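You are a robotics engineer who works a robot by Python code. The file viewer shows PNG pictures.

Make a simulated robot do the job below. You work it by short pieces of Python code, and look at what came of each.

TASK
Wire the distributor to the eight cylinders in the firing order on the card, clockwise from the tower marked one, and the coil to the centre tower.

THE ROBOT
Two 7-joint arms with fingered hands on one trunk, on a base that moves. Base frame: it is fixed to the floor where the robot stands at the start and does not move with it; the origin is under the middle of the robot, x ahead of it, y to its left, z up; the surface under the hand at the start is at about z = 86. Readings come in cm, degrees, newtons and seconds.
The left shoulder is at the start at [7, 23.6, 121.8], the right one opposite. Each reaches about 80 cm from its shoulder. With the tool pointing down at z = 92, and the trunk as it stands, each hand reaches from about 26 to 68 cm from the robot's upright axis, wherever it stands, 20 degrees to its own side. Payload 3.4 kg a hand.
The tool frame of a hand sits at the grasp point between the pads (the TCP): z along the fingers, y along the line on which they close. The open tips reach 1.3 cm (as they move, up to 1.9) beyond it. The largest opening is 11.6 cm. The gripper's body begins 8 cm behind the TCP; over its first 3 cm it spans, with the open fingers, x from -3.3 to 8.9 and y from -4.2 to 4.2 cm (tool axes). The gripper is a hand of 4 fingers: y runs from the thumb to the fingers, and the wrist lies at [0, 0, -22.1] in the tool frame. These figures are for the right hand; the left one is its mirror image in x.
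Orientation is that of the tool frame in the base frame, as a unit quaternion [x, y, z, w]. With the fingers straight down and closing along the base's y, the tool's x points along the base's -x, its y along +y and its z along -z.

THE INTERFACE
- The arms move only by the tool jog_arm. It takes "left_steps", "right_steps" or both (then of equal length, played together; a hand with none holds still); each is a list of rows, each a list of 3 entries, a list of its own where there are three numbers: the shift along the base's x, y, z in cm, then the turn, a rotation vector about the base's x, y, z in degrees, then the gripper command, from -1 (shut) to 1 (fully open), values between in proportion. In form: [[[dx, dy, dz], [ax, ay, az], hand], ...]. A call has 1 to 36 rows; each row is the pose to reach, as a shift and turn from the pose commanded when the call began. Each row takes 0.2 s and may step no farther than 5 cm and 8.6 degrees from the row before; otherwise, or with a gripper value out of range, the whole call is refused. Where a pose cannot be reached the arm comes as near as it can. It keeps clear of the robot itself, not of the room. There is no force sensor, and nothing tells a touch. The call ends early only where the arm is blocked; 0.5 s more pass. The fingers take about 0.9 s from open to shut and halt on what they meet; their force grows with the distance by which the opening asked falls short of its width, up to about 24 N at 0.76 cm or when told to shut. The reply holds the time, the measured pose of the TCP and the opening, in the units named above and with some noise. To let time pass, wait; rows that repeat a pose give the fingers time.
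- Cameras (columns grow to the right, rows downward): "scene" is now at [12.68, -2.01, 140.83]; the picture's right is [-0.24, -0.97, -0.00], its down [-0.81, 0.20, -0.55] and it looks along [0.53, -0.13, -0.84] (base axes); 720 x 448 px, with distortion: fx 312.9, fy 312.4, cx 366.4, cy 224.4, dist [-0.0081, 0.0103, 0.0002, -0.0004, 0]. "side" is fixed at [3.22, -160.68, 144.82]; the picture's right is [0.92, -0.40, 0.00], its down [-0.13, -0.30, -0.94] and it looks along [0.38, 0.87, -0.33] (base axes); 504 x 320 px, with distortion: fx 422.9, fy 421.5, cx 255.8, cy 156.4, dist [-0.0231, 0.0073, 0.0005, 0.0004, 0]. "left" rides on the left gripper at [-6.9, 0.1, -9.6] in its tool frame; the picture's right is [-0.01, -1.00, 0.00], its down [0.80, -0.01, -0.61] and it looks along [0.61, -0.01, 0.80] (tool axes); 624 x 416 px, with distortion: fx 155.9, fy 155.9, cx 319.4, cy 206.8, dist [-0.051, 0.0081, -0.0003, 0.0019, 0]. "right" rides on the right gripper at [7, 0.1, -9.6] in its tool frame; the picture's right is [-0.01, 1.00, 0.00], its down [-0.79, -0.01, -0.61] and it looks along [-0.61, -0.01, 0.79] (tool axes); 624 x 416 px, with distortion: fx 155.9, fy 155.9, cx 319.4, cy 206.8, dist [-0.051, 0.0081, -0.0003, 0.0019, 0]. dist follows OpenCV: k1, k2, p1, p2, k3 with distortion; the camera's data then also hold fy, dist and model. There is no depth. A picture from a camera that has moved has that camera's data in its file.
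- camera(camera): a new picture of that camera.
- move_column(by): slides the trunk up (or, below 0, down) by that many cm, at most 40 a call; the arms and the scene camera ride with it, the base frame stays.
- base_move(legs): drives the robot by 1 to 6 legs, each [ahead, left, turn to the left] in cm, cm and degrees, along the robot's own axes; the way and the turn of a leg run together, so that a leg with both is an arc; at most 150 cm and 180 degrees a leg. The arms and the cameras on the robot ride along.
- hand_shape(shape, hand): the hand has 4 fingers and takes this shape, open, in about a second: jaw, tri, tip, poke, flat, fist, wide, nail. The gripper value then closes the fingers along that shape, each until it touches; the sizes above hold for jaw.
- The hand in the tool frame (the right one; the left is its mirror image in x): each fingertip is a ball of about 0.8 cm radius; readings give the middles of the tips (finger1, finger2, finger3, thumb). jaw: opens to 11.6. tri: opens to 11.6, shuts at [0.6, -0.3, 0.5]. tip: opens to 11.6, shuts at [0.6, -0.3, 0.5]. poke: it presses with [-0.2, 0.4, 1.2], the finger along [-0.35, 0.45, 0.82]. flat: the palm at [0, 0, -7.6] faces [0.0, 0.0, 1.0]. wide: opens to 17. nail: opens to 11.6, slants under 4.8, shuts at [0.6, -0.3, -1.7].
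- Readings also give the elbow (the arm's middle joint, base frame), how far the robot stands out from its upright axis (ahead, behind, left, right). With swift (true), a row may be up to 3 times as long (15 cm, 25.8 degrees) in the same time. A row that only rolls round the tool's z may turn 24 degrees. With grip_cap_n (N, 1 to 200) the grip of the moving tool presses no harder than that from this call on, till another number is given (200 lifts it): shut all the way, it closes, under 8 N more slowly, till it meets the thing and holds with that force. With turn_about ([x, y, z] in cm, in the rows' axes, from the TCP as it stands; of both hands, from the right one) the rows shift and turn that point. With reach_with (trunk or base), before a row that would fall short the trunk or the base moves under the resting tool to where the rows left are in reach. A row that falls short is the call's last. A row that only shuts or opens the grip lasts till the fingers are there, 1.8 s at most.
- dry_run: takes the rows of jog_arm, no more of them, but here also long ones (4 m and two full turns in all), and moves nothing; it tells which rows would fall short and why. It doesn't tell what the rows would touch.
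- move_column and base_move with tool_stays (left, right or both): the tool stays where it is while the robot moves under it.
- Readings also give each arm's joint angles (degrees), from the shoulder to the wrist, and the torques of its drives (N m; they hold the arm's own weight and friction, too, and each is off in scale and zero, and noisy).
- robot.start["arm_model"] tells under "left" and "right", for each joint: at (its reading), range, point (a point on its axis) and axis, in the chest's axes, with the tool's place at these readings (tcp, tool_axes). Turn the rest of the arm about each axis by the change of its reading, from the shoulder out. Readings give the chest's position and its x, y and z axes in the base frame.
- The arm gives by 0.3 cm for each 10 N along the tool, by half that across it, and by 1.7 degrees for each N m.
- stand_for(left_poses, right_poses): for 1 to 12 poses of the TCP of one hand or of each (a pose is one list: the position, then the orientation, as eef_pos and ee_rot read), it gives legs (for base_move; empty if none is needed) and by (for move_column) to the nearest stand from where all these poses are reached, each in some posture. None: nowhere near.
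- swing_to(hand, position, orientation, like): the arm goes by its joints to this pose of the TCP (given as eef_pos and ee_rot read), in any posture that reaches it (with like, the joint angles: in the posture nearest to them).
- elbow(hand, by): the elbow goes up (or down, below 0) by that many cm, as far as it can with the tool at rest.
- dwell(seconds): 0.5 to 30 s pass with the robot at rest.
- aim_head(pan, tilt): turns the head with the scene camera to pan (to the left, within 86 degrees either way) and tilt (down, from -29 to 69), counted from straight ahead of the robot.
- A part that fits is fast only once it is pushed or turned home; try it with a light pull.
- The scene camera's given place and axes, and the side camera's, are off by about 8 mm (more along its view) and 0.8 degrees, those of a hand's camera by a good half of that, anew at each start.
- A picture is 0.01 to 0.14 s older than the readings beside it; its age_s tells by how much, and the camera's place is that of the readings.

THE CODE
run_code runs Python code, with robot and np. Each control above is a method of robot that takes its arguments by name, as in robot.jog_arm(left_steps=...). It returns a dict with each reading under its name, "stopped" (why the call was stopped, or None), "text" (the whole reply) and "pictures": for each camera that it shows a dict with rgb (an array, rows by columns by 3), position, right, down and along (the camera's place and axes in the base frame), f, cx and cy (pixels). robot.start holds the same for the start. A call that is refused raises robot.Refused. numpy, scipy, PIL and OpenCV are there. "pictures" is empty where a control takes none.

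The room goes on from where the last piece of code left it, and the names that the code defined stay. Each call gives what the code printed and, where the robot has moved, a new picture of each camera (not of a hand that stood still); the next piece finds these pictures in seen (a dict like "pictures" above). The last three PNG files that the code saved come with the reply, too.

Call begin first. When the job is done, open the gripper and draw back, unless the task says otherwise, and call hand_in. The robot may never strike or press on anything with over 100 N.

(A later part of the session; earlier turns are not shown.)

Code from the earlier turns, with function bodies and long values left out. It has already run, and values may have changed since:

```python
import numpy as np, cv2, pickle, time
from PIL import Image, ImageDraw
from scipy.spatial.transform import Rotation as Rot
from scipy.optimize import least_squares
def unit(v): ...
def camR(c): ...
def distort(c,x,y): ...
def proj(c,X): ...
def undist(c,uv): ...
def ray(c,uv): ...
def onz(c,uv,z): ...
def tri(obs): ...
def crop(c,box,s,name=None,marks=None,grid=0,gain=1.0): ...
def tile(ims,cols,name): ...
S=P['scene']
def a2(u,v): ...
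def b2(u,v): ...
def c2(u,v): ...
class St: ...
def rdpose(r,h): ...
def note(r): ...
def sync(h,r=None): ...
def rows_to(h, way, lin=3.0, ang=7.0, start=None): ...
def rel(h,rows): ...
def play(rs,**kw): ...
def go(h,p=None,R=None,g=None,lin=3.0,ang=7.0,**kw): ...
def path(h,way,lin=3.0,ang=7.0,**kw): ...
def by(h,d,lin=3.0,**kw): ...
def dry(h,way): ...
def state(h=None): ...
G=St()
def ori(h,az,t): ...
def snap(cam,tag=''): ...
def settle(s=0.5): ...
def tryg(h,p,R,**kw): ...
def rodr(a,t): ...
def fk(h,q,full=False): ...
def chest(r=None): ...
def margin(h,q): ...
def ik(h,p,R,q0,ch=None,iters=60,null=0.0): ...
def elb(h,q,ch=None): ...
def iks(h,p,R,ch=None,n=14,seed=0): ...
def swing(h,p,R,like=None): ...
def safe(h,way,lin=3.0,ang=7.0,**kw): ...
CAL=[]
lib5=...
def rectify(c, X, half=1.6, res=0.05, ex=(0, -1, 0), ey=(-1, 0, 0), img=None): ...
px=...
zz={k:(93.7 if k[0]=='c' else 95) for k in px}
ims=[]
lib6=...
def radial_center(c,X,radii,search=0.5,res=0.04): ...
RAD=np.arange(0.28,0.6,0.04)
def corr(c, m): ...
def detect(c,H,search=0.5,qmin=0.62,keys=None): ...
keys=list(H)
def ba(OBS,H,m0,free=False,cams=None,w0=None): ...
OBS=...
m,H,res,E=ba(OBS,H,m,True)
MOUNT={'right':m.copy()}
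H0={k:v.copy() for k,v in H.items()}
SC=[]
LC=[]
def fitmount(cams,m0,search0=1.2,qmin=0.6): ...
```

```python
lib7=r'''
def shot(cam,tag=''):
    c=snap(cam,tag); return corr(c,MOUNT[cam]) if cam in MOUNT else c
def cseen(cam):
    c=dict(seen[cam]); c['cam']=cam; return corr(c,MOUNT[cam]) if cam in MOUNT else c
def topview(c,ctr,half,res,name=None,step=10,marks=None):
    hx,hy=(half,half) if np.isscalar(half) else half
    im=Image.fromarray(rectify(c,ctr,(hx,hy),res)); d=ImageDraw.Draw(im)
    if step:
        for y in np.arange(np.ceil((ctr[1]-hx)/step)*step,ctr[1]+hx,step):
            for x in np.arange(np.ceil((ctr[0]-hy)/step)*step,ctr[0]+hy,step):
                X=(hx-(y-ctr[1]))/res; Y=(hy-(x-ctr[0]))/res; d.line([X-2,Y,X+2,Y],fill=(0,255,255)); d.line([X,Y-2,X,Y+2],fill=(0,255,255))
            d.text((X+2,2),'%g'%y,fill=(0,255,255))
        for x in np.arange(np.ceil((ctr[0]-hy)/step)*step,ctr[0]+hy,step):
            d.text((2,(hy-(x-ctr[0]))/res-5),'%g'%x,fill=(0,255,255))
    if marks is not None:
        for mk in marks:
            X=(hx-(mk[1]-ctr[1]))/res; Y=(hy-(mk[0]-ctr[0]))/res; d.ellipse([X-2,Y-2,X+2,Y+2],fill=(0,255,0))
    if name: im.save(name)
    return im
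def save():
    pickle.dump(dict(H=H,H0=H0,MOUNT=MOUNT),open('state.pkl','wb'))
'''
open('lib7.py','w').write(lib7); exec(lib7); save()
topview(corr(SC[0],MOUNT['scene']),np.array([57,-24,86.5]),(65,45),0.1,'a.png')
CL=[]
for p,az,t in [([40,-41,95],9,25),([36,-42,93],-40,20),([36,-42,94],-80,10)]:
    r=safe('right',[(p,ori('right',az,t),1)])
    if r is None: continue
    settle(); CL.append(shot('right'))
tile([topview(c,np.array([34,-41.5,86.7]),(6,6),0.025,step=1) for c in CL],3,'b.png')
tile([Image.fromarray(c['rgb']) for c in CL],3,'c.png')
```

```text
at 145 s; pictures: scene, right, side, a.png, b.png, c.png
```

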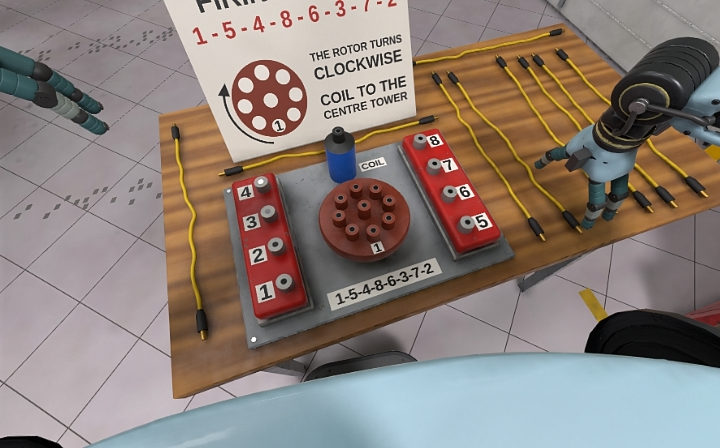

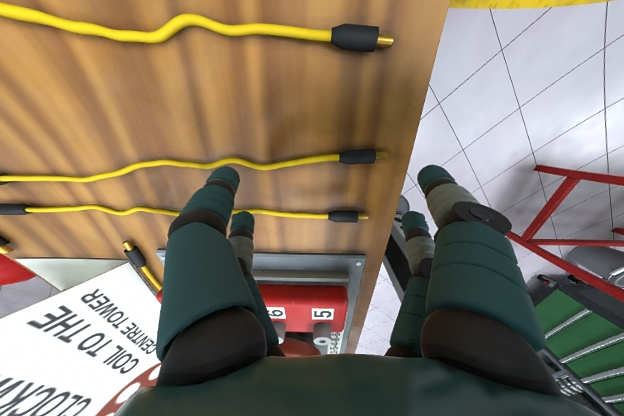

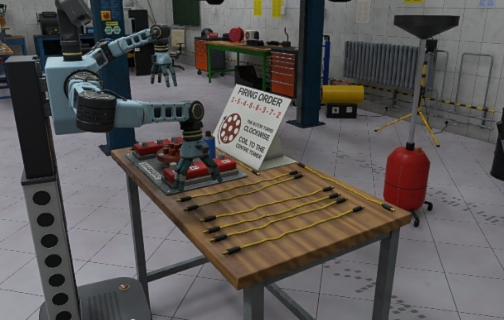

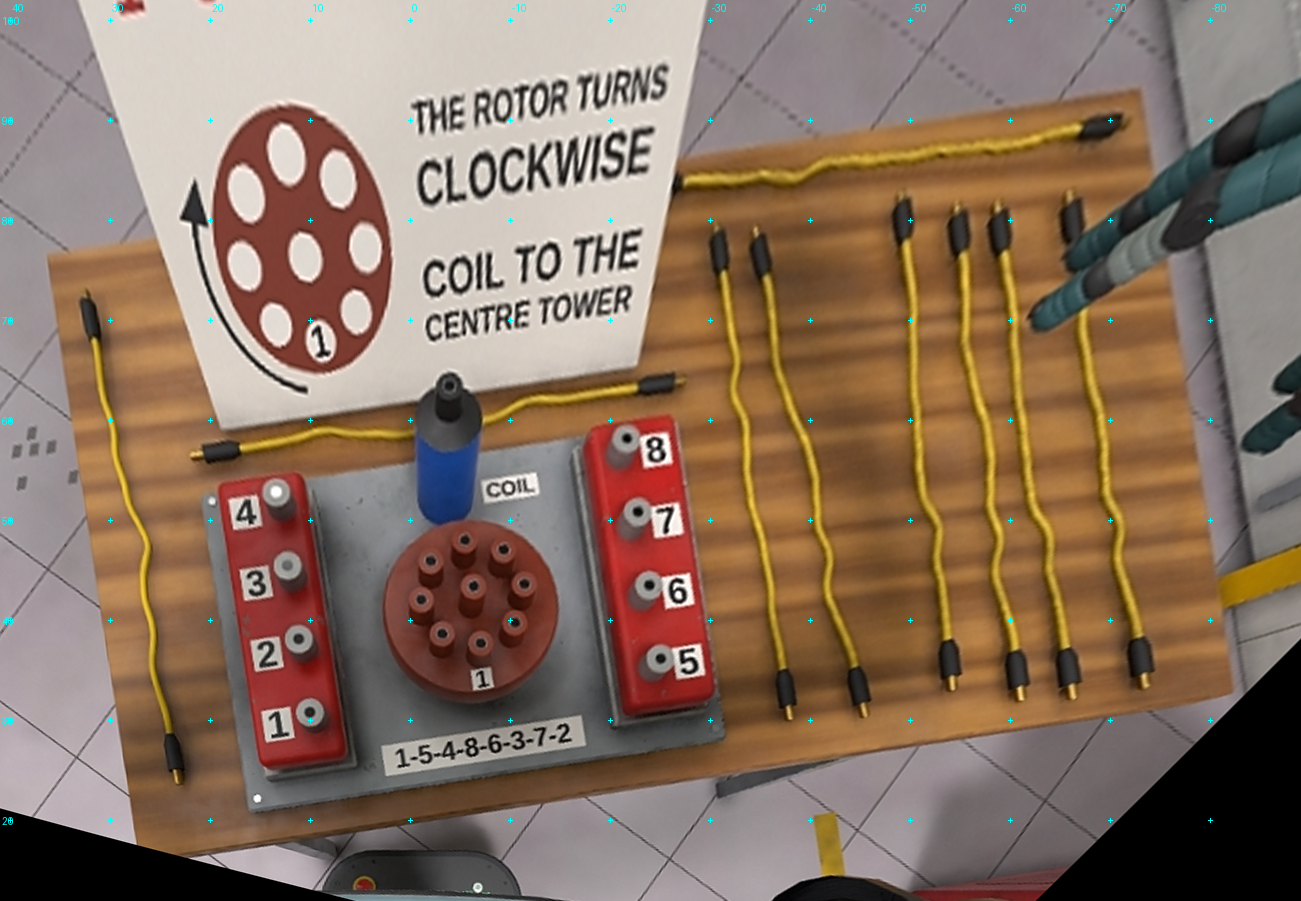

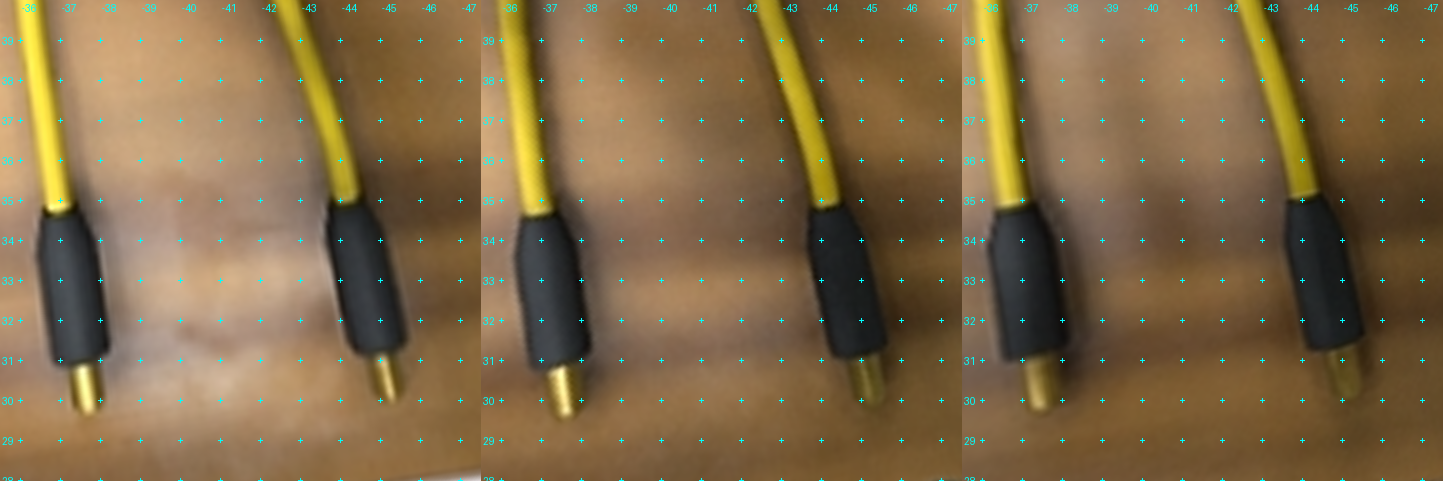

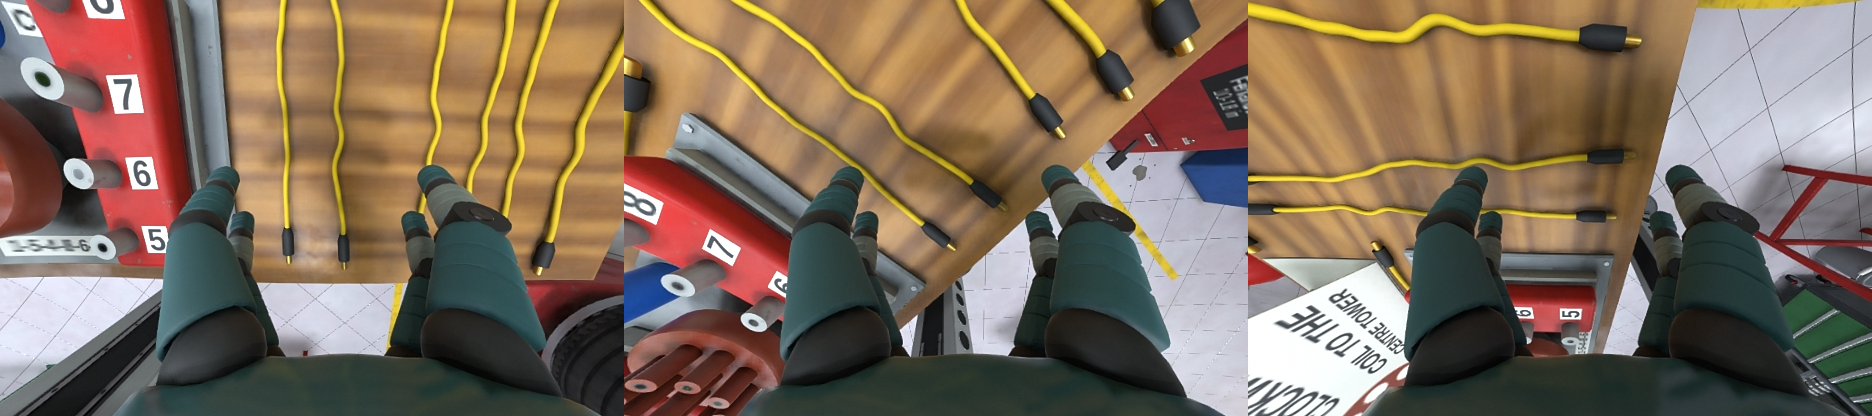

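```python
TC={}
for h,cs in(('right',CAL),('left',LC)):
    ps=[];Rs=[]
    for c in cs:
        p,R=rdpose(c['rd'],h); cc=corr(c,MOUNT[h]); ps.append(R.inv().apply(cc['position']-p)); Rs.append(R.inv().as_matrix()@camR(cc))
    TC[h]=(np.mean(ps,0),Rot.from_matrix(np.array(Rs)).mean()); print(h,TC[h][0],TC[h][1].as_matrix().T.round(3).tolist())
lib8=r'''
def toolof(c):
    h=c['cam']; R=Rot.from_matrix(camR(c))*TC[h][1].inv(); return np.asarray(c['position'])-R.apply(TC[h][0]),R
def intool(c):
    h=c['cam']; d=dict(c); d['position']=TC[h][0]; d['right'],d['down'],d['along']=TC[h][1].as_matrix().T; return d
def reframe(c,p,R):
    d=dict(c); d['position']=R.inv().apply(np.asarray(c['position'])-p); d['right'],d['down'],d['along']=(R.inv().as_matrix()@camR(c)).T; return d
PL=dict(r=0.68,L=3.7,Lc=2.7,r2=0.46,rp=0.34,Lp=1.4)
def circles(F,d,prof,n=48):
    a=unit(np.cross(d,[0.31,0.57,0.76])); b=np.cross(d,a); th=np.linspace(0,2*np.pi,n,endpoint=False); e=np.outer(np.cos(th),a)+np.outer(np.sin(th),b)
    return np.concatenate([F+s*d+r*e for s,r in prof])
def bootprof(pl=None):
    pl=pl or PL; return [(0,pl['r']),(-pl['Lc'],pl['r']),(-pl['L'],pl['r2'])]
def pinprof(pl=None):
    pl=pl or PL; return [(0,pl['rp']),(pl['Lp']-0.15,pl['rp']),(pl['Lp'],pl['rp']-0.12)]
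def outline(c,F,d,prof):
    uv=proj(c,circles(F,d,prof)).astype(np.float32); return cv2.convexHull(uv)[:,0].astype(float)
def samp(img,pts):
    pts=np.asarray(pts,np.float32); return cv2.remap(img,pts[...,0],pts[...,1],cv2.INTER_CUBIC,borderMode=cv2.BORDER_REPLICATE)
def resample(poly,step):
    q=np.vstack([poly,poly[:1]]); s=np.r_[0,np.cumsum(np.hypot(*np.diff(q,axis=0).T))]; t=np.arange(0,s[-1],step)
    f=lambda t: np.stack([np.interp(t%s[-1],s,q[:,0]),np.interp(t%s[-1],s,q[:,1])],1)
    p=f(t); tg=f(t+0.7)-f(t-0.7); tg/=np.linalg.norm(tg,axis=1)[:,None]; n=np.stack([tg[:,1],-tg[:,0]],1)
    if ((p-p.mean(0))*n).sum()<0: n=-n
    return p,n
def sdist(poly,pts):
    a=poly; b=np.roll(poly,-1,0); e=b-a; L=np.linalg.norm(e,axis=1); ok=L>1e-4; a,e,L=a[ok],e[ok],L[ok]
    n=np.stack([e[:,1],-e[:,0]],1)/L[:,None]
    if ((a-a.mean(0))*n).sum()<0: n=-n
    return ((pts[:,None,:]-a[None])*n[None]).sum(2).max(1)
def bootedges(c,F,d,rng,mode='wood',mask=None):
    img=c['rgb'].astype(np.float32); p,n=resample(outline(c,F,d,bootprof()),1.0)
    ts=np.arange(-rng-1.5,rng+1.51,0.25); pr=samp(img,p[:,None]+ts[None,:,None]*n[:,None])
    if mode=='wood': f=pr[...,0]-0.6*pr[...,2]
    else: f=pr[...,0]
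    g=(f[:,4:]-f[:,:-4]); tg=ts[2:-2]; out=[]
    for i in range(len(p)):
        gi=g[i]*(np.abs(tg)<=rng); j=gi.argmax()
        if gi[j]<14 or j<4 or j>=len(tg)-4: continue
        if abs(tg[j])>=rng-0.01: continue
        ins=pr[i,max(0,j+2-6)]
        if ins.max()>125 or ins[0]-ins[2]>32: continue
        outs=pr[i,min(len(ts)-1,j+2+6)]
        if outs[1]-outs[2]>75 and outs[1]>0.74*outs[0]: continue   # yellow cable / brass
        w=np.maximum(g[i,j-3:j+4]-0.4*g[i,j],0); q=p[i]+n[i]*(w@tg[j-3:j+4])/w.sum()
        if mask is not None and mask[int(round(q[1])),int(round(q[0]))]: continue
        out.append(q)
    return np.array(out).reshape(-1,2)
def dirv(az,el=0):
    a,e=np.radians(az),np.radians(el); return np.array([np.cos(a)*np.cos(e),np.sin(a)*np.cos(e),np.sin(e)])
def fit_table(cs,F,az,z=None,freez=False,rngs=(5,3,1.5),el=0):
    x=np.array([F[0],F[1],az,z or ZP,el],float); x0=x.copy()
    for rng in rngs:
        get=lambda x:(np.array([x[0],x[1],x[3]]),dirv(x[2],x[4]))
        E=[bootedges(c,*get(x),rng if c['cam']!='scene' else min(rng,3)) for c in cs]
        def f(x): return np.concatenate([sdist(outline(c,*get(x),bootprof()),e) for c,e in zip(cs,E) if len(e)]+[[(x[3]-x0[3])*(0.5 if freez else 300),(x[4]-x0[4])*(0.05 if freez else 30)]])
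        s=least_squares(f,x,loss='cauchy',f_scale=0.6,x_scale=[.1,.1,2,.1,2],diff_step=None,jac='3-point',max_nfev=30) if False else lsq(f,x,[.01,.01,.2,.01,.2],0.6)
        x=s
    r=f(x)[:-2]
    return np.array([x[0],x[1],x[3]]),x[2],x[4],E,(len(r),round(float(np.median(np.abs(r))),2))
def lsq(f,x,h,fs,iters=12):
    x=np.array(x,float); h=np.array(h,float)
    for it in range(iters):
        r=f(x); J=np.stack([(f(x+h*e)-f(x-h*e))/2 for e in np.eye(len(x))],1)
        w=1/(1+(r/fs)**2); w=np.maximum(w,0.002)
        dx=-np.linalg.solve(J.T@(w[:,None]*J)+1e-7*np.eye(len(x)),J.T@(w*r)); x=x+dx*h
        if np.abs(dx).max()<0.1: break
    return x
def showplug(c,F,d,s=6,pad=28,E=None,marks=None,gain=1.3,polys=None):
    ctr=proj(c,F-0.9*d); x0,y0=int(ctr[0]-pad),int(ctr[1]-pad)
    im=crop(c,(x0,y0,x0+2*pad,y0+2*pad),s,gain=gain,marks=marks); dr=ImageDraw.Draw(im)
    T=lambda q:[((a-x0+.5)*s,(b-y0+.5)*s) for a,b in q]
    for prof,col in((bootprof(),(0,255,0)),(pinprof(),(0,255,255))):
        for q in T(resample(outline(c,F,d,prof),1.2)[0]): dr.point(q,fill=col); dr.point((q[0]+1,q[1]),fill=col)
    for po in (polys or []):
        for q in T(po): dr.point(q,fill=(255,0,255)); dr.point((q[0]+1,q[1]),fill=(255,0,255))
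    if E is not None:
        for q in T(E): dr.ellipse([q[0]-1,q[1]-1,q[0]+1,q[1]+1],fill=(255,0,0))
    return im
ZP=86.65
'''
open('lib8.py','w').write(lib8); exec(lib8)
ims=[]
for F,az in [([31.0,-37.5],187),([31.3,-45.0],194)]:
    F,az,el,E,q=fit_table(CL,F,az,freez=True); print(F,az,el,q)
    ims+=[showplug(c,F,dirv(az,el),7,E=e) for c,e in zip(CL,E)]
F,az,el,E,q=fit_table(CL[1:],[34.4,-53.8],185,freez=True); print(F,az,el,q)
ims+=[showplug(c,F,dirv(az,el),5,39,E=e) for c,e in zip(CL[1:],E)]
tile(ims,3,'a.png')
```

```text
right [ 6.31 -0.52 -8.61] [[-0.007, 1.0, 0.004], [-0.797, -0.003, -0.603], [-0.603, -0.008, 0.797]]
left [-7.    0.12 -9.96] [[-0.011, -1.0, 0.003], [0.793, -0.011, -0.609], [0.609, -0.004, 0.793]]
[ 31.41 -37.65  87.27] 189.20040273604488 2.856054094582511 (199, 0.4)
[ 31.64 -44.88  87.29] 192.80954817215212 5.379284050843706 (218, 0.38)
[ 34.22 -53.43  87.47] 180.010751564322 11.164621309749867 (155, 0.47)
at 145 s; pictures: a.png
```

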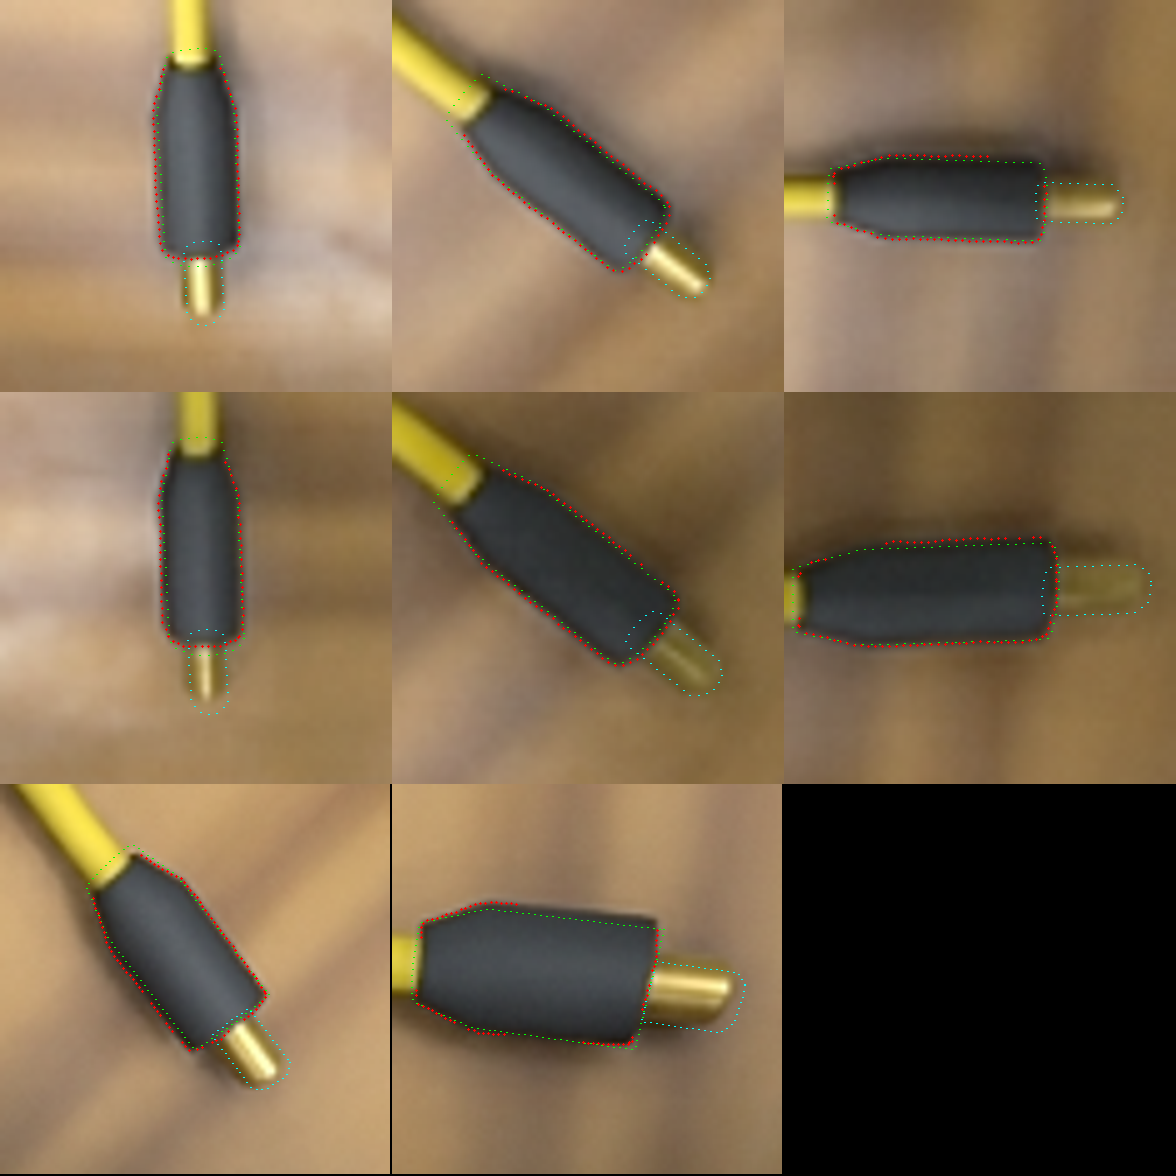

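```python
Sc=corr(SC[0],MOUNT['scene'])
plugs=[([31.3,-37.6,189.],CL+[Sc]),([31.5,-44.9,193.],CL+[Sc]),([34.2,-53.7,184.],CL[1:]+[Sc])]
x=np.r_[np.concatenate([p[0] for p in plugs]),87.0,0.7,3.6,2.7,0.46,0]
def get(x,i): return np.array([x[3*i],x[3*i+1],x[9]]),dirv(x[3*i+2],x[14])
def pl(x): return dict(r=x[10],L=x[11],Lc=x[12],r2=x[13],rp=.34,Lp=1.4)
for rng in (4,2.5,2):
    PL.update(pl(x))
    E=[[bootedges(c,*get(x,i),rng) for c in p[1]] for i,p in enumerate(plugs)]
    f=lambda x: np.concatenate([sdist(outline(c,*get(x,i),bootprof(pl(x))),e) for i,p in enumerate(plugs) for c,e in zip(p[1],E[i]) if len(e)])
    x=lsq(f,x,[.01,.01,.2]*3+[.01]*5+[.2],0.6); print(x,np.median(np.abs(f(x))))
PL.update(pl(x))
# texture
def hp(im):
    g=im.astype(np.float32).mean(2); return cv2.GaussianBlur(g,(0,0),1.5)-cv2.GaussianBlur(g,(0,0),12)
for ctr in ([44,-48.0],[42,-39.5]):
  for a,b in((0,1),(0,2),(1,2)):
    zs=np.arange(85,88,0.1); sc=[]
    for z in zs:
        A=hp(rectify(CL[a],[*ctr,z],(3,6),0.05))[:,35:-35]; B=hp(rectify(CL[b],[*ctr,z],(3,6),0.05))[:,35:-35]; sc.append((A*B).sum()/np.sqrt((A*A).sum()*(B*B).sum()))
    print(ctr,a,b,zs[np.argmax(sc)],max(sc))
# board plate height from label
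for ctr in ([27,-7.3],[51.5,-9.7]):
  for a,b in((0,23),(1,16),(2,17),(12,17),(16,17)):
    zs=np.arange(85,89,0.05); sc=[]; ca,cb=corr(CAL[a],MOUNT['right']),corr(CAL[b],MOUNT['right'])
    for z in zs:
        A=hp(rectify(ca,[*ctr,z],(3,2),0.05)); B=hp(rectify(cb,[*ctr,z],(3,2),0.05)); sc.append((A*B).sum()/np.sqrt((A*A).sum()*(B*B).sum()+1e-6))
    print(ctr,a,b,round(zs[np.argmax(sc)],2),round(max(sc),2))
```

```text
[ 31.34 -37.53 188.58  31.6  -44.88 192.77  34.27 -53.75 186.11  86.86   0.75   3.57   2.54   0.44  -0.05] 0.19051266114533066
[ 31.34 -37.52 188.49  31.6  -44.88 192.75  34.27 -53.75 186.21  86.85   0.75   3.57   2.53   0.45  -0.67] 0.19321248146474362
[ 31.34 -37.53 188.56  31.6  -44.88 192.8   34.27 -53.75 186.18  86.85   0.75   3.58   2.52   0.45  -0.49] 0.19710510677064708
[44, -48.0] 0 1 85.99999999999994 0.8117056
[44, -48.0] 0 2 86.7999999999999 0.8061827
[44, -48.0] 1 2 87.19999999999987 0.7589413
[42, -39.5] 0 1 85.69999999999996 0.63711774
[42, -39.5] 0 2 86.6999999999999 0.12734763
[42, -39.5] 1 2 87.89999999999984 0.24293213
[27, -7.3] 0 23 86.45 0.89
[27, -7.3] 1 16 87.15 0.33
[27, -7.3] 2 17 87.05 0.69
[27, -7.3] 12 17 88.95 0.78
[27, -7.3] 16 17 85.0 0.86
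[51.5, -9.7] 0 23 86.65 0.78
[51.5, -9.7] 1 16 87.15 0.79
[51.5, -9.7] 2 17 87.25 0.9
[51.5, -9.7] 12 17 86.3 0.83
[51.5, -9.7] 16 17 85.0 0.94
at 145 s; pictures: none, as the robot has not moved
```

```python
ZP=86.85; PL.update(r=0.74,L=3.56,Lc=2.52,r2=0.45,Lp=1.35)
OP=lambda w: 2*w/11.6-1
safe('right',[([38,-42,104],None,OP(3.0)),([52,-22,114],ori('right',-80,30),None)])
note(robot.aim_head(pan=-15,tilt=28)); settle(); c=shot('scene'); cr=shot('right'); p,R=toolof(cr); print(p,G.last['right_eef_pos'],G.last['right_fingertips'])
ct=reframe(c,p,R); print(ct['position'])
im=Image.fromarray(rectify(ct,[0,0,-13],(16,18),0.04,ex=(1,0,0),ey=(0,0,1))); d=ImageDraw.Draw(im)
for xx in range(-14,16,2):
    for z in range(-30,6,2):
        X=(xx+16)/.04;Y=(z+31)/.04; d.ellipse([X-1,Y-1,X+1,Y+1],fill=(0,255,0))
    d.text((X,2),str(xx),fill=(255,0,0))
for z in range(-30,6,2): d.text((2,(z+31)/.04),str(z),fill=(255,0,0))
im.save('a.png')
```

```text
[ 52.06 -22.02 113.98] [51.96, -22.02, 114.09] [[1.91, 2.31, 0.53], [-1.92, 2.32, 0.47], [-1.91, -2.31, 0.45], [1.84, -2.25, 0.49]]
[ -6.75  32.74 -38.99]
at 151 s; pictures: scene, right, side, a.png
```

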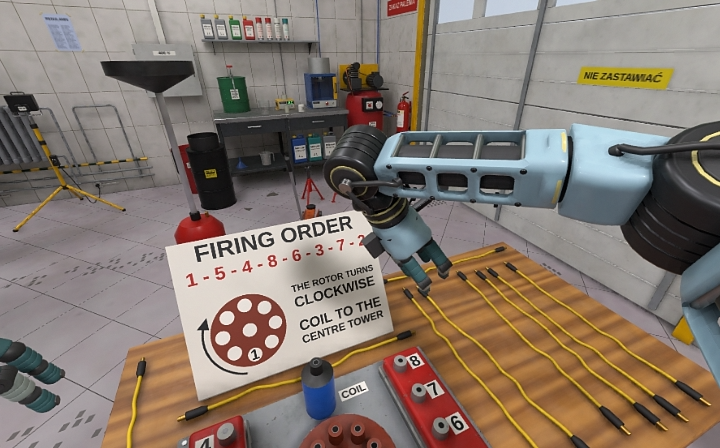

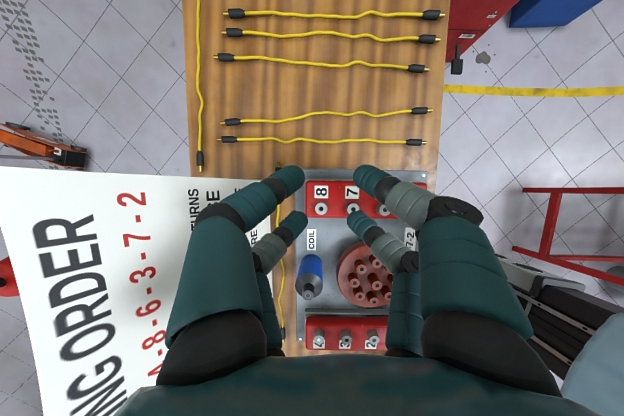

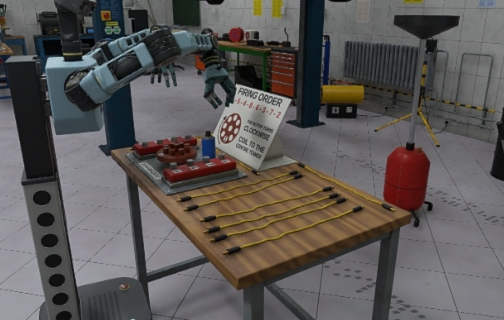

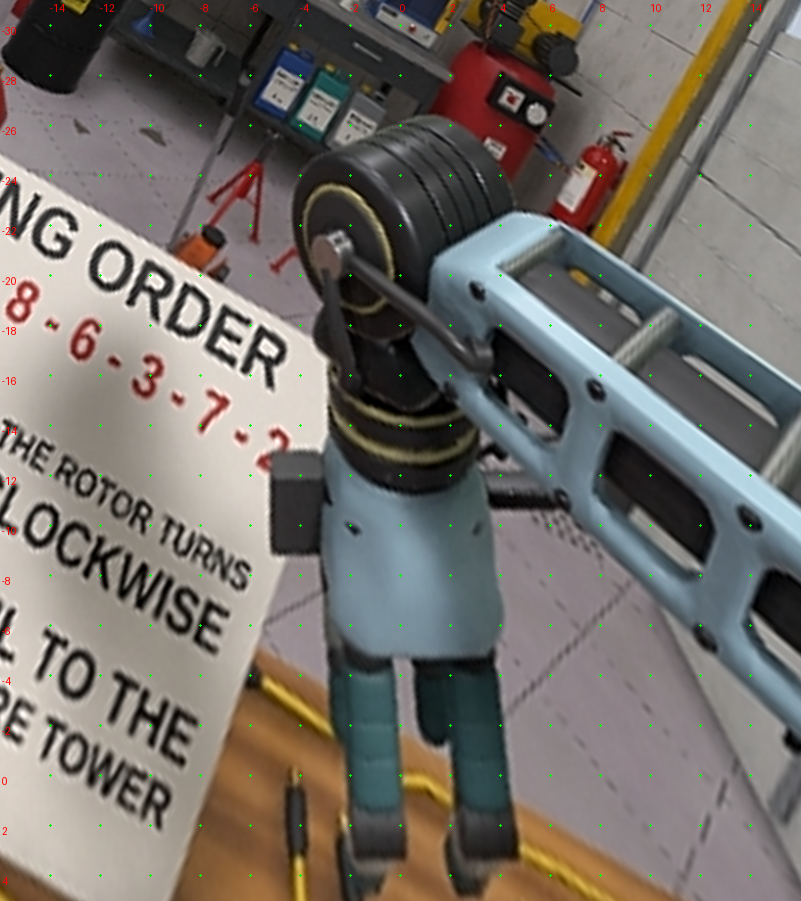

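```python
lib9=r'''
OP=lambda w: 2*w/11.6-1
def safe(h,way,lin=3.0,ang=7.0,must=True,**kw):
    rows=rows_to(h,way,lin,ang)
    w=[]; p,R=G.cmd[h]
    for x in way:
        p=p if x[0] is None else np.asarray(x[0],float); R=R if x[1] is None else x[1]; w.append((p,R,G.grip[h]))
    t=dry(h,w)
    if not t.startswith('every row'):
        print('NOT REACHABLE:',t.split('\n')[0])
        if must: raise RuntimeError('not reachable')
        return None
    return play({h:rows},**kw)
def col(dz,stay=None):
    z0=G.last['chest position'][2]
    r=note(robot.move_column(by=float(dz),**({'tool_stays':stay} if stay else {})))
    for h in G.cmd:
        if stay not in(h,'both'): G.cmd[h]=(G.cmd[h][0]+[0,0,dz],G.cmd[h][1])
        if np.linalg.norm(rdpose(r,h)[0]-G.cmd[h][0])>0.5: print('resync',h); sync(h,r)
    return r
PB={'right':np.array([-1.9,0,0.48]),'left':np.array([1.9,0,0.48])}
def pickpose(h,F,az,t,sg=2.05,up=0.0):
    R=ori(h,az,t); g=np.asarray(F,float)-sg*dirv(az); g[2]=ZG+up
    return g-R.apply(PB[h]),R
ZG=86.97
def head(X):
    b=G.last['robot x, y, heading']; cp=np.array(G.last['chest position']); v=np.asarray(X,float)-(cp+[0,0,22]); v[:2]-=8*dirv(b[2])[:2]
    pan=(np.degrees(np.arctan2(v[1],v[0]))-b[2]+180)%360-180; tilt=np.degrees(np.arctan2(-v[2],np.hypot(v[0],v[1])))
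    return note(robot.aim_head(pan=float(np.clip(pan,-85,85)),tilt=float(np.clip(tilt,-28,68))))
'''
open('lib9.py','w').write(lib9); exec(lib9)
F,az,el,E,q=fit_table([Sc,cr],[78.3,-30.7],6,rngs=(3,2,1.5)); print(F,az,q)
safe('right',[([55,-36,112],ori('right',5,45),None)])
col(-8,'both')
p,R=pickpose('right',F,az,65,up=4)
print(iks('right',p,R)[:2])
safe('right',[(p+[-3,0,6],R,None),(p,R,None)],lin=2)
head([60,-28,87]); settle(); c=shot('right'); state('right')
F2,az2,el,E,q=fit_table([c],F,az); print(F2,az2,q)
showplug(c,F2,dirv(az2),8,45,E=E[0]).save('a.png')
```

```text
[ 77.71 -30.5   86.85] 8.323979118197549 (62, 0.09)
[array([ 46.42,  32.33, -29.75,  66.6 ,  40.92, -35.29,  93.06]), array([ 68.71,  45.72, -75.69,  66.62,  46.93, -21.15, 123.3 ])]
right p [ 76.05 -30.73  92.96] dcmd [0.01 0.01 0.07] dang [-0.15  0.13  0.01] open 3.0 jaw J [88.7, 45.6, -109.5, 67.5, -143.8, 13.0, -24.4] elb [27.89, -41.07, 112.17]
t 162.2 base [0.12, -0.13, 0.2] chest [0.3, -0.02, 113.48]
[ 77.79 -30.59  86.85] 8.175461639879105 (67, 0.03)
at 162 s; pictures: scene, right, side, a.png
```

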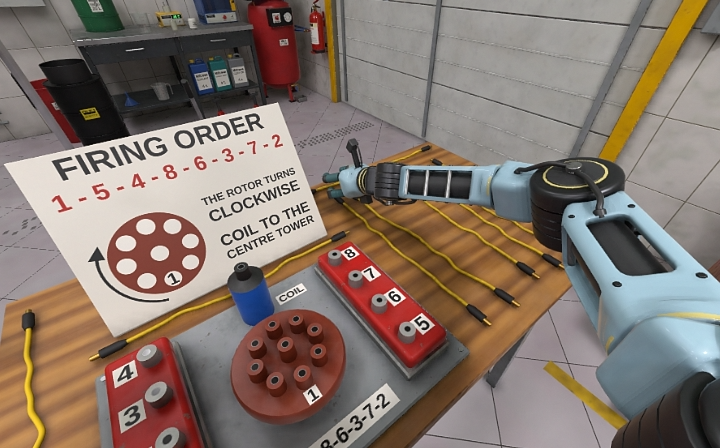

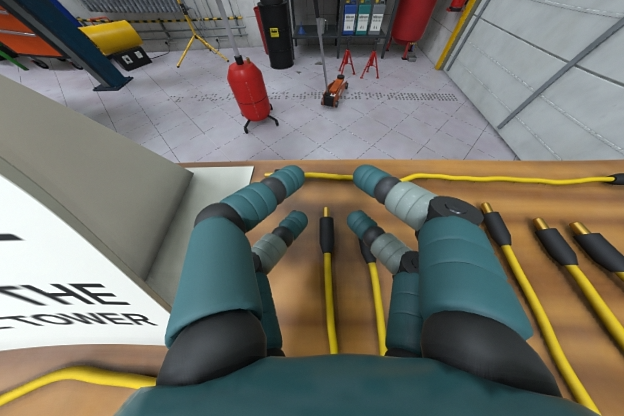

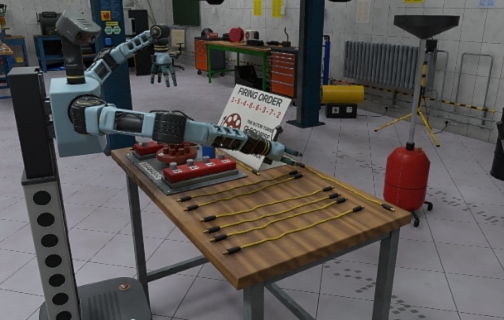

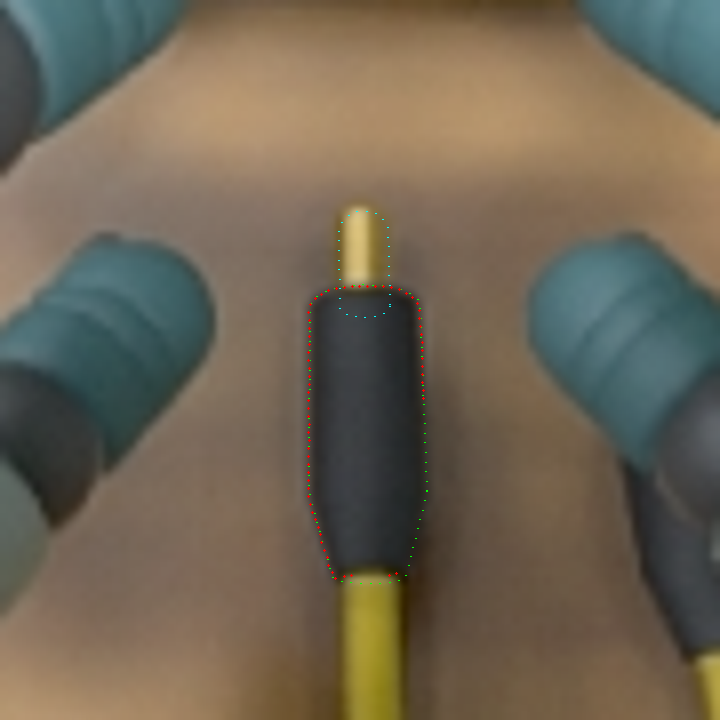

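```python
F,az=F2,az2
p,R=pickpose('right',F,az,65,up=1.5); go('right',g=OP(2.3)); go('right',p,R,lin=1); settle()
c=shot('right'); F2,az2,el,E,q=fit_table([c],F,az,rngs=(3,1.5)); print(F2,az2,q, toolof(c)[0]-p)
ims=[showplug(c,F2,dirv(az2),6,55,E=E[0])]
p,R=pickpose('right',F2,az2,65); go('right',p,R,lin=0.5); settle(); state('right'); print(G.last['right_fingertips'],G.last['right_joint torques'])
c=shot('right'); F3,az3,el,E,q=fit_table([c],F2,az2,rngs=(3,1.5)); print(F3,az3,q, toolof(c)[0]-p)
ims.append(showplug(c,F3,dirv(az3),6,55,E=E[0])); tile(ims,2,'a.png')
```

```text
[ 77.66 -30.61  86.85] 8.81484208486079 (64, 0.08) [ 0.09 -0.01 -0.05]
right p [ 75.92 -30.85  88.91] dcmd [-0.08  0.02  0.02] dang [-0.28  0.21  0.13] open 2.37 jaw J [77.2, 44.6, -97.1, 63.3, -145.2, 11.9, -32.1] elb [28.12, -40.69, 108.5]
t 166.9 base [0.12, -0.13, 0.2] chest [0.32, 0.08, 113.4]
[[1.86, 1.93, 0.36], [-1.9, 1.82, 0.44], [-1.93, -1.93, 0.48], [1.87, -2.03, 0.35]] [12.5, 1.73, 4.99, -0.33, -0.05, 0.02, -0.01]
[ 77.78 -30.64  86.85] 8.625937846382044 (73, 0.04) [ 0.06 -0.02  0.19]
at 167 s; pictures: scene, right, side, a.png
```

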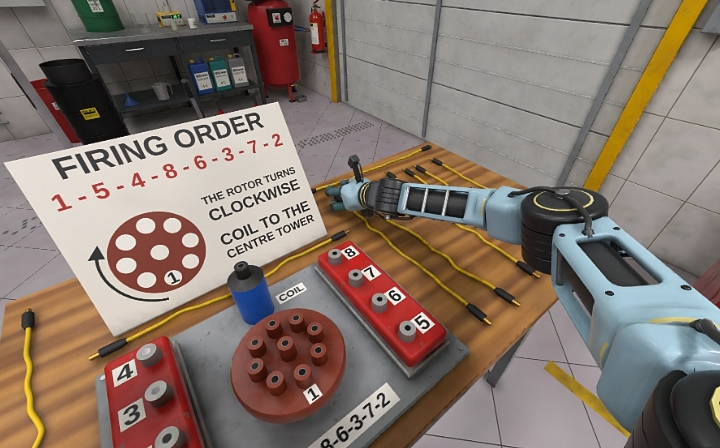

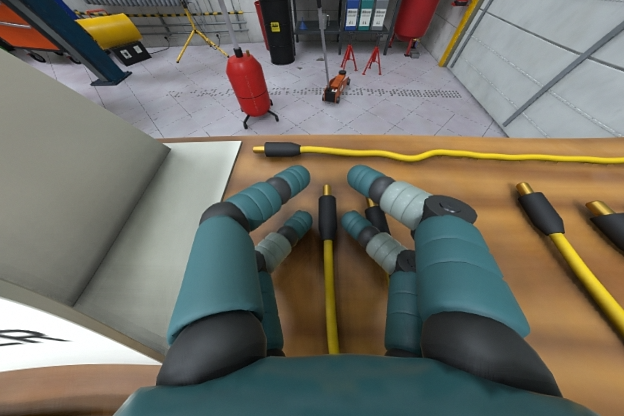

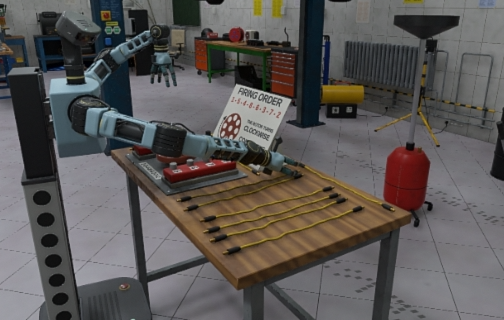

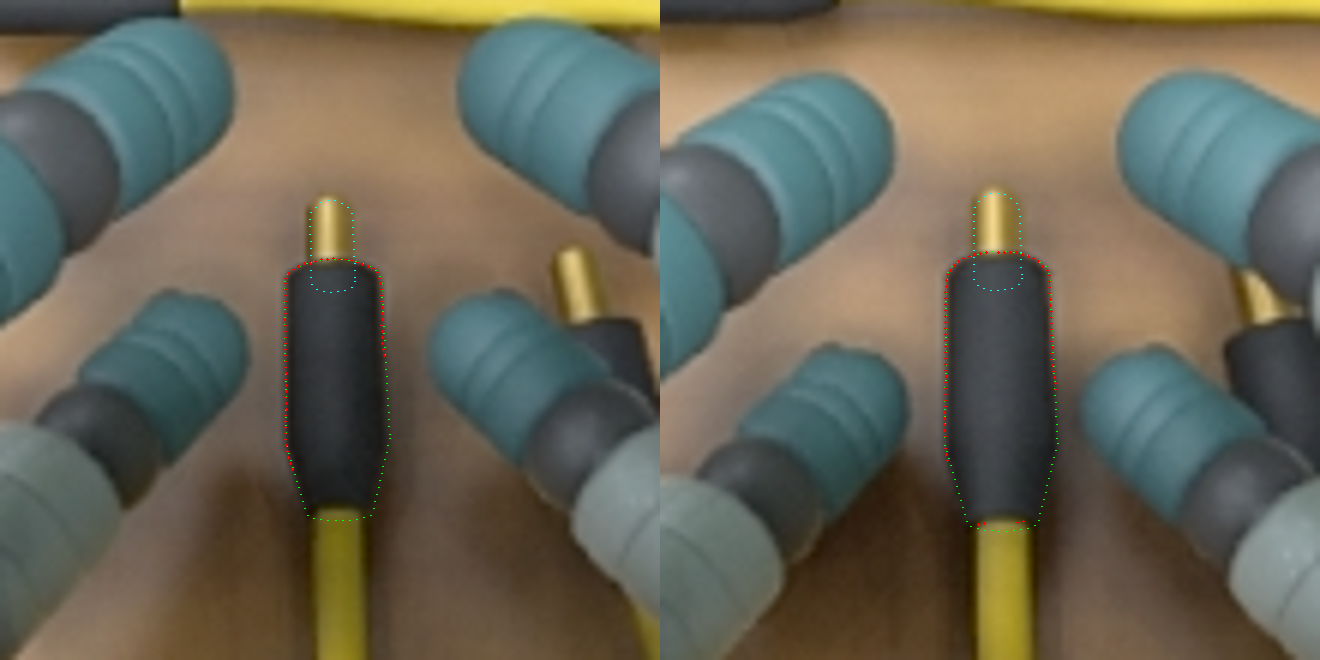

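```python
pt,Rt=toolof(c); Fh=Rt.inv().apply(F3-pt); dh=Rt.inv().apply(dirv(az3)); print('in hand',Fh,dh)
ims=[]
go('right',g=OP(0.65)); settle(); print(G.last['right_opening'],G.last['right_fingertips'])
c=shot('right'); ims.append(showplug(intool(c),Fh,dh,6,55))
by('right',[-1,0,4],lin=0.8); settle(); print(G.last['right_opening'],G.last['right_fingertips'])
c=shot('right'); ims.append(showplug(intool(c),Fh,dh,6,55)); tile(ims,2,'a.png')
crop(shot('side'),(200,110,400,250),6,'b.png')
```

```text
in hand [-1.28  0.01  2.53] [0.43 0.   0.9 ]
1.22 [[1.94, 0.32, 0.03], [-1.92, 1.18, 0.44], [-1.96, -1.24, 0.41], [1.84, -0.71, 0.05]]
1.22 [[1.94, 0.32, 0.03], [-1.92, 1.18, 0.44], [-1.96, -1.24, 0.41], [1.84, -0.71, 0.05]]
at 171 s; pictures: scene, right, side, a.png, b.png
```

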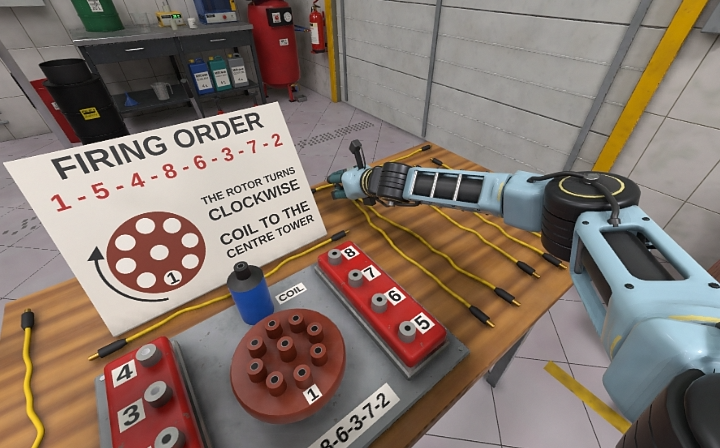

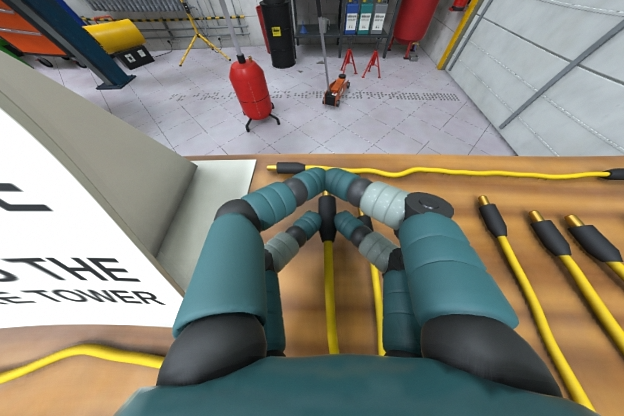

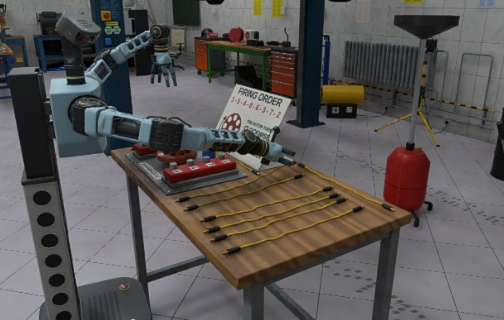

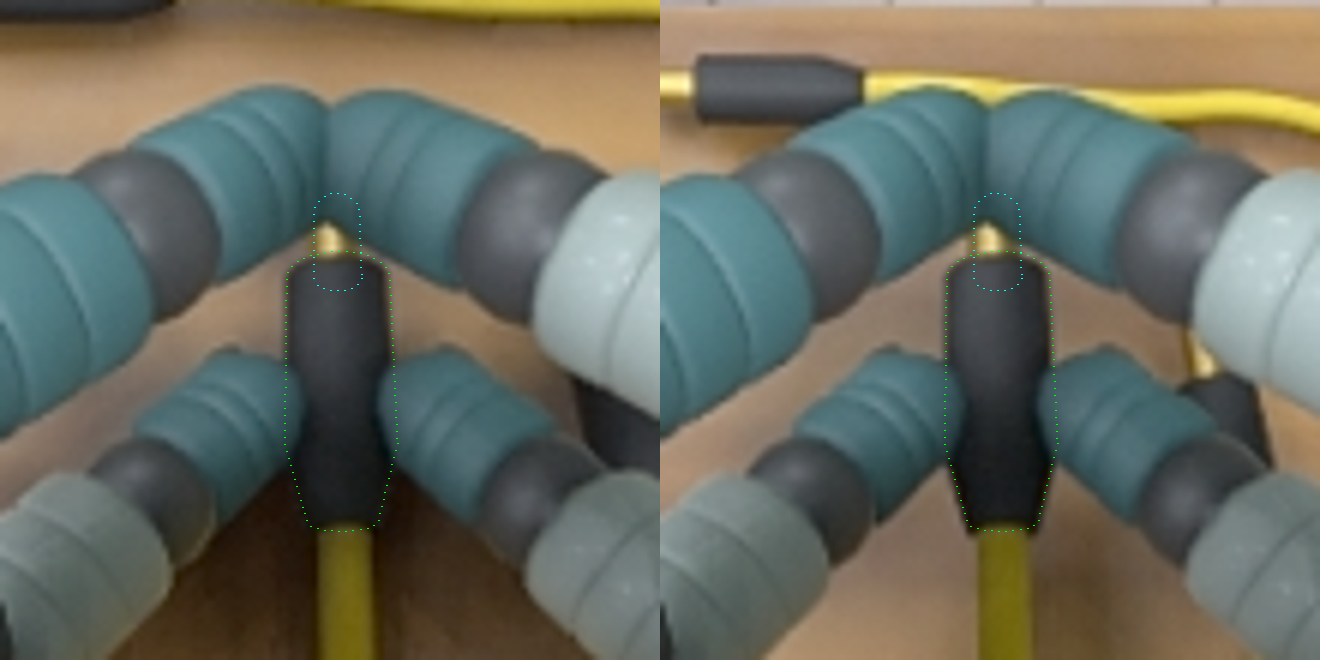

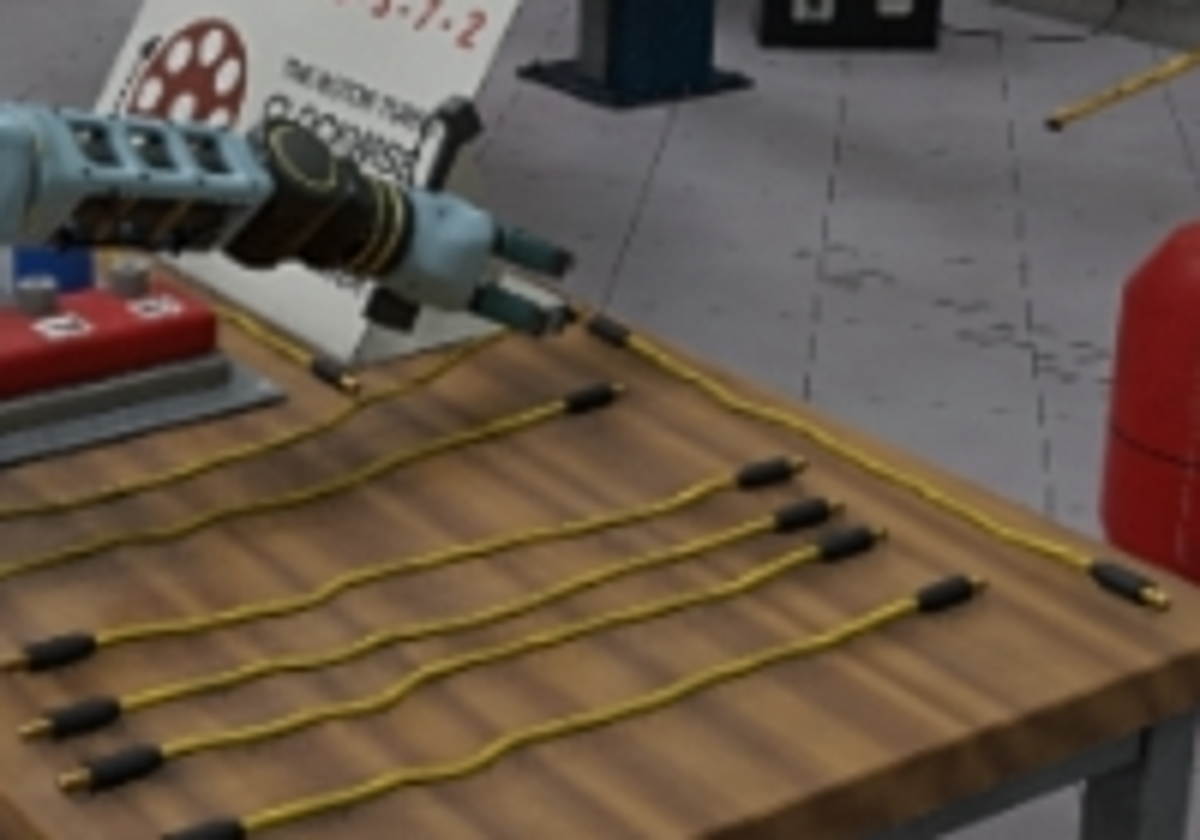

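```python
ims=[]
safe('right',[([66,-36,104],None,None),([58,-36,116],None,None)],lin=2); settle(); ims.append(crop(shot('side'),(100,0,340,240),3))
col(12); state('right'); ims.append(crop(shot('side'),(100,0,340,240),3))
safe('right',[([56,-36,138],None,None)],lin=2); head([45,-36,110]); settle(1); ims.append(crop(shot('side'),(100,0,340,240),3)); tile(ims,3,'b.png')
c=shot('right'); showplug(intool(c),Fh,dh,6,55).save('a.png'); state()
```

```text
right p [ 58.05 -35.88 127.83] dcmd [ 0.05  0.12 -0.17] dang [-0.13  0.32  0.1 ] open 1.22 jaw J [118.0, 85.2, -96.6, 113.1, -104.6, 48.2, -63.4] elb [11.84, -50.76, 127.34]
t 177.8 base [0.12, -0.13, 0.2] chest [0.13, 0.09, 124.99]
left p [ 42.09  30.27 125.96] dcmd [ 0.09  0.27 -0.04] dang [ 0.09  0.13 -0.19] open 11.63 jaw J [124.9, 61.3, -92.2, 98.3, -67.9, 115.2, -28.4] elb [19.85, 46.22, 134.15]
right p [ 55.97 -35.88 138.02] dcmd [-0.03  0.12  0.02] dang [-0.12  0.22  0.1 ] open 1.22 jaw J [125.8, 79.2, -88.4, 105.8, -95.3, 62.2, -68.0] elb [13.7, -49.99, 130.1]
t 182.2 base [0.12, -0.13, 0.2] chest [0.33, -0.07, 125.46]
at 183 s; pictures: scene, right, left, side, a.png
```

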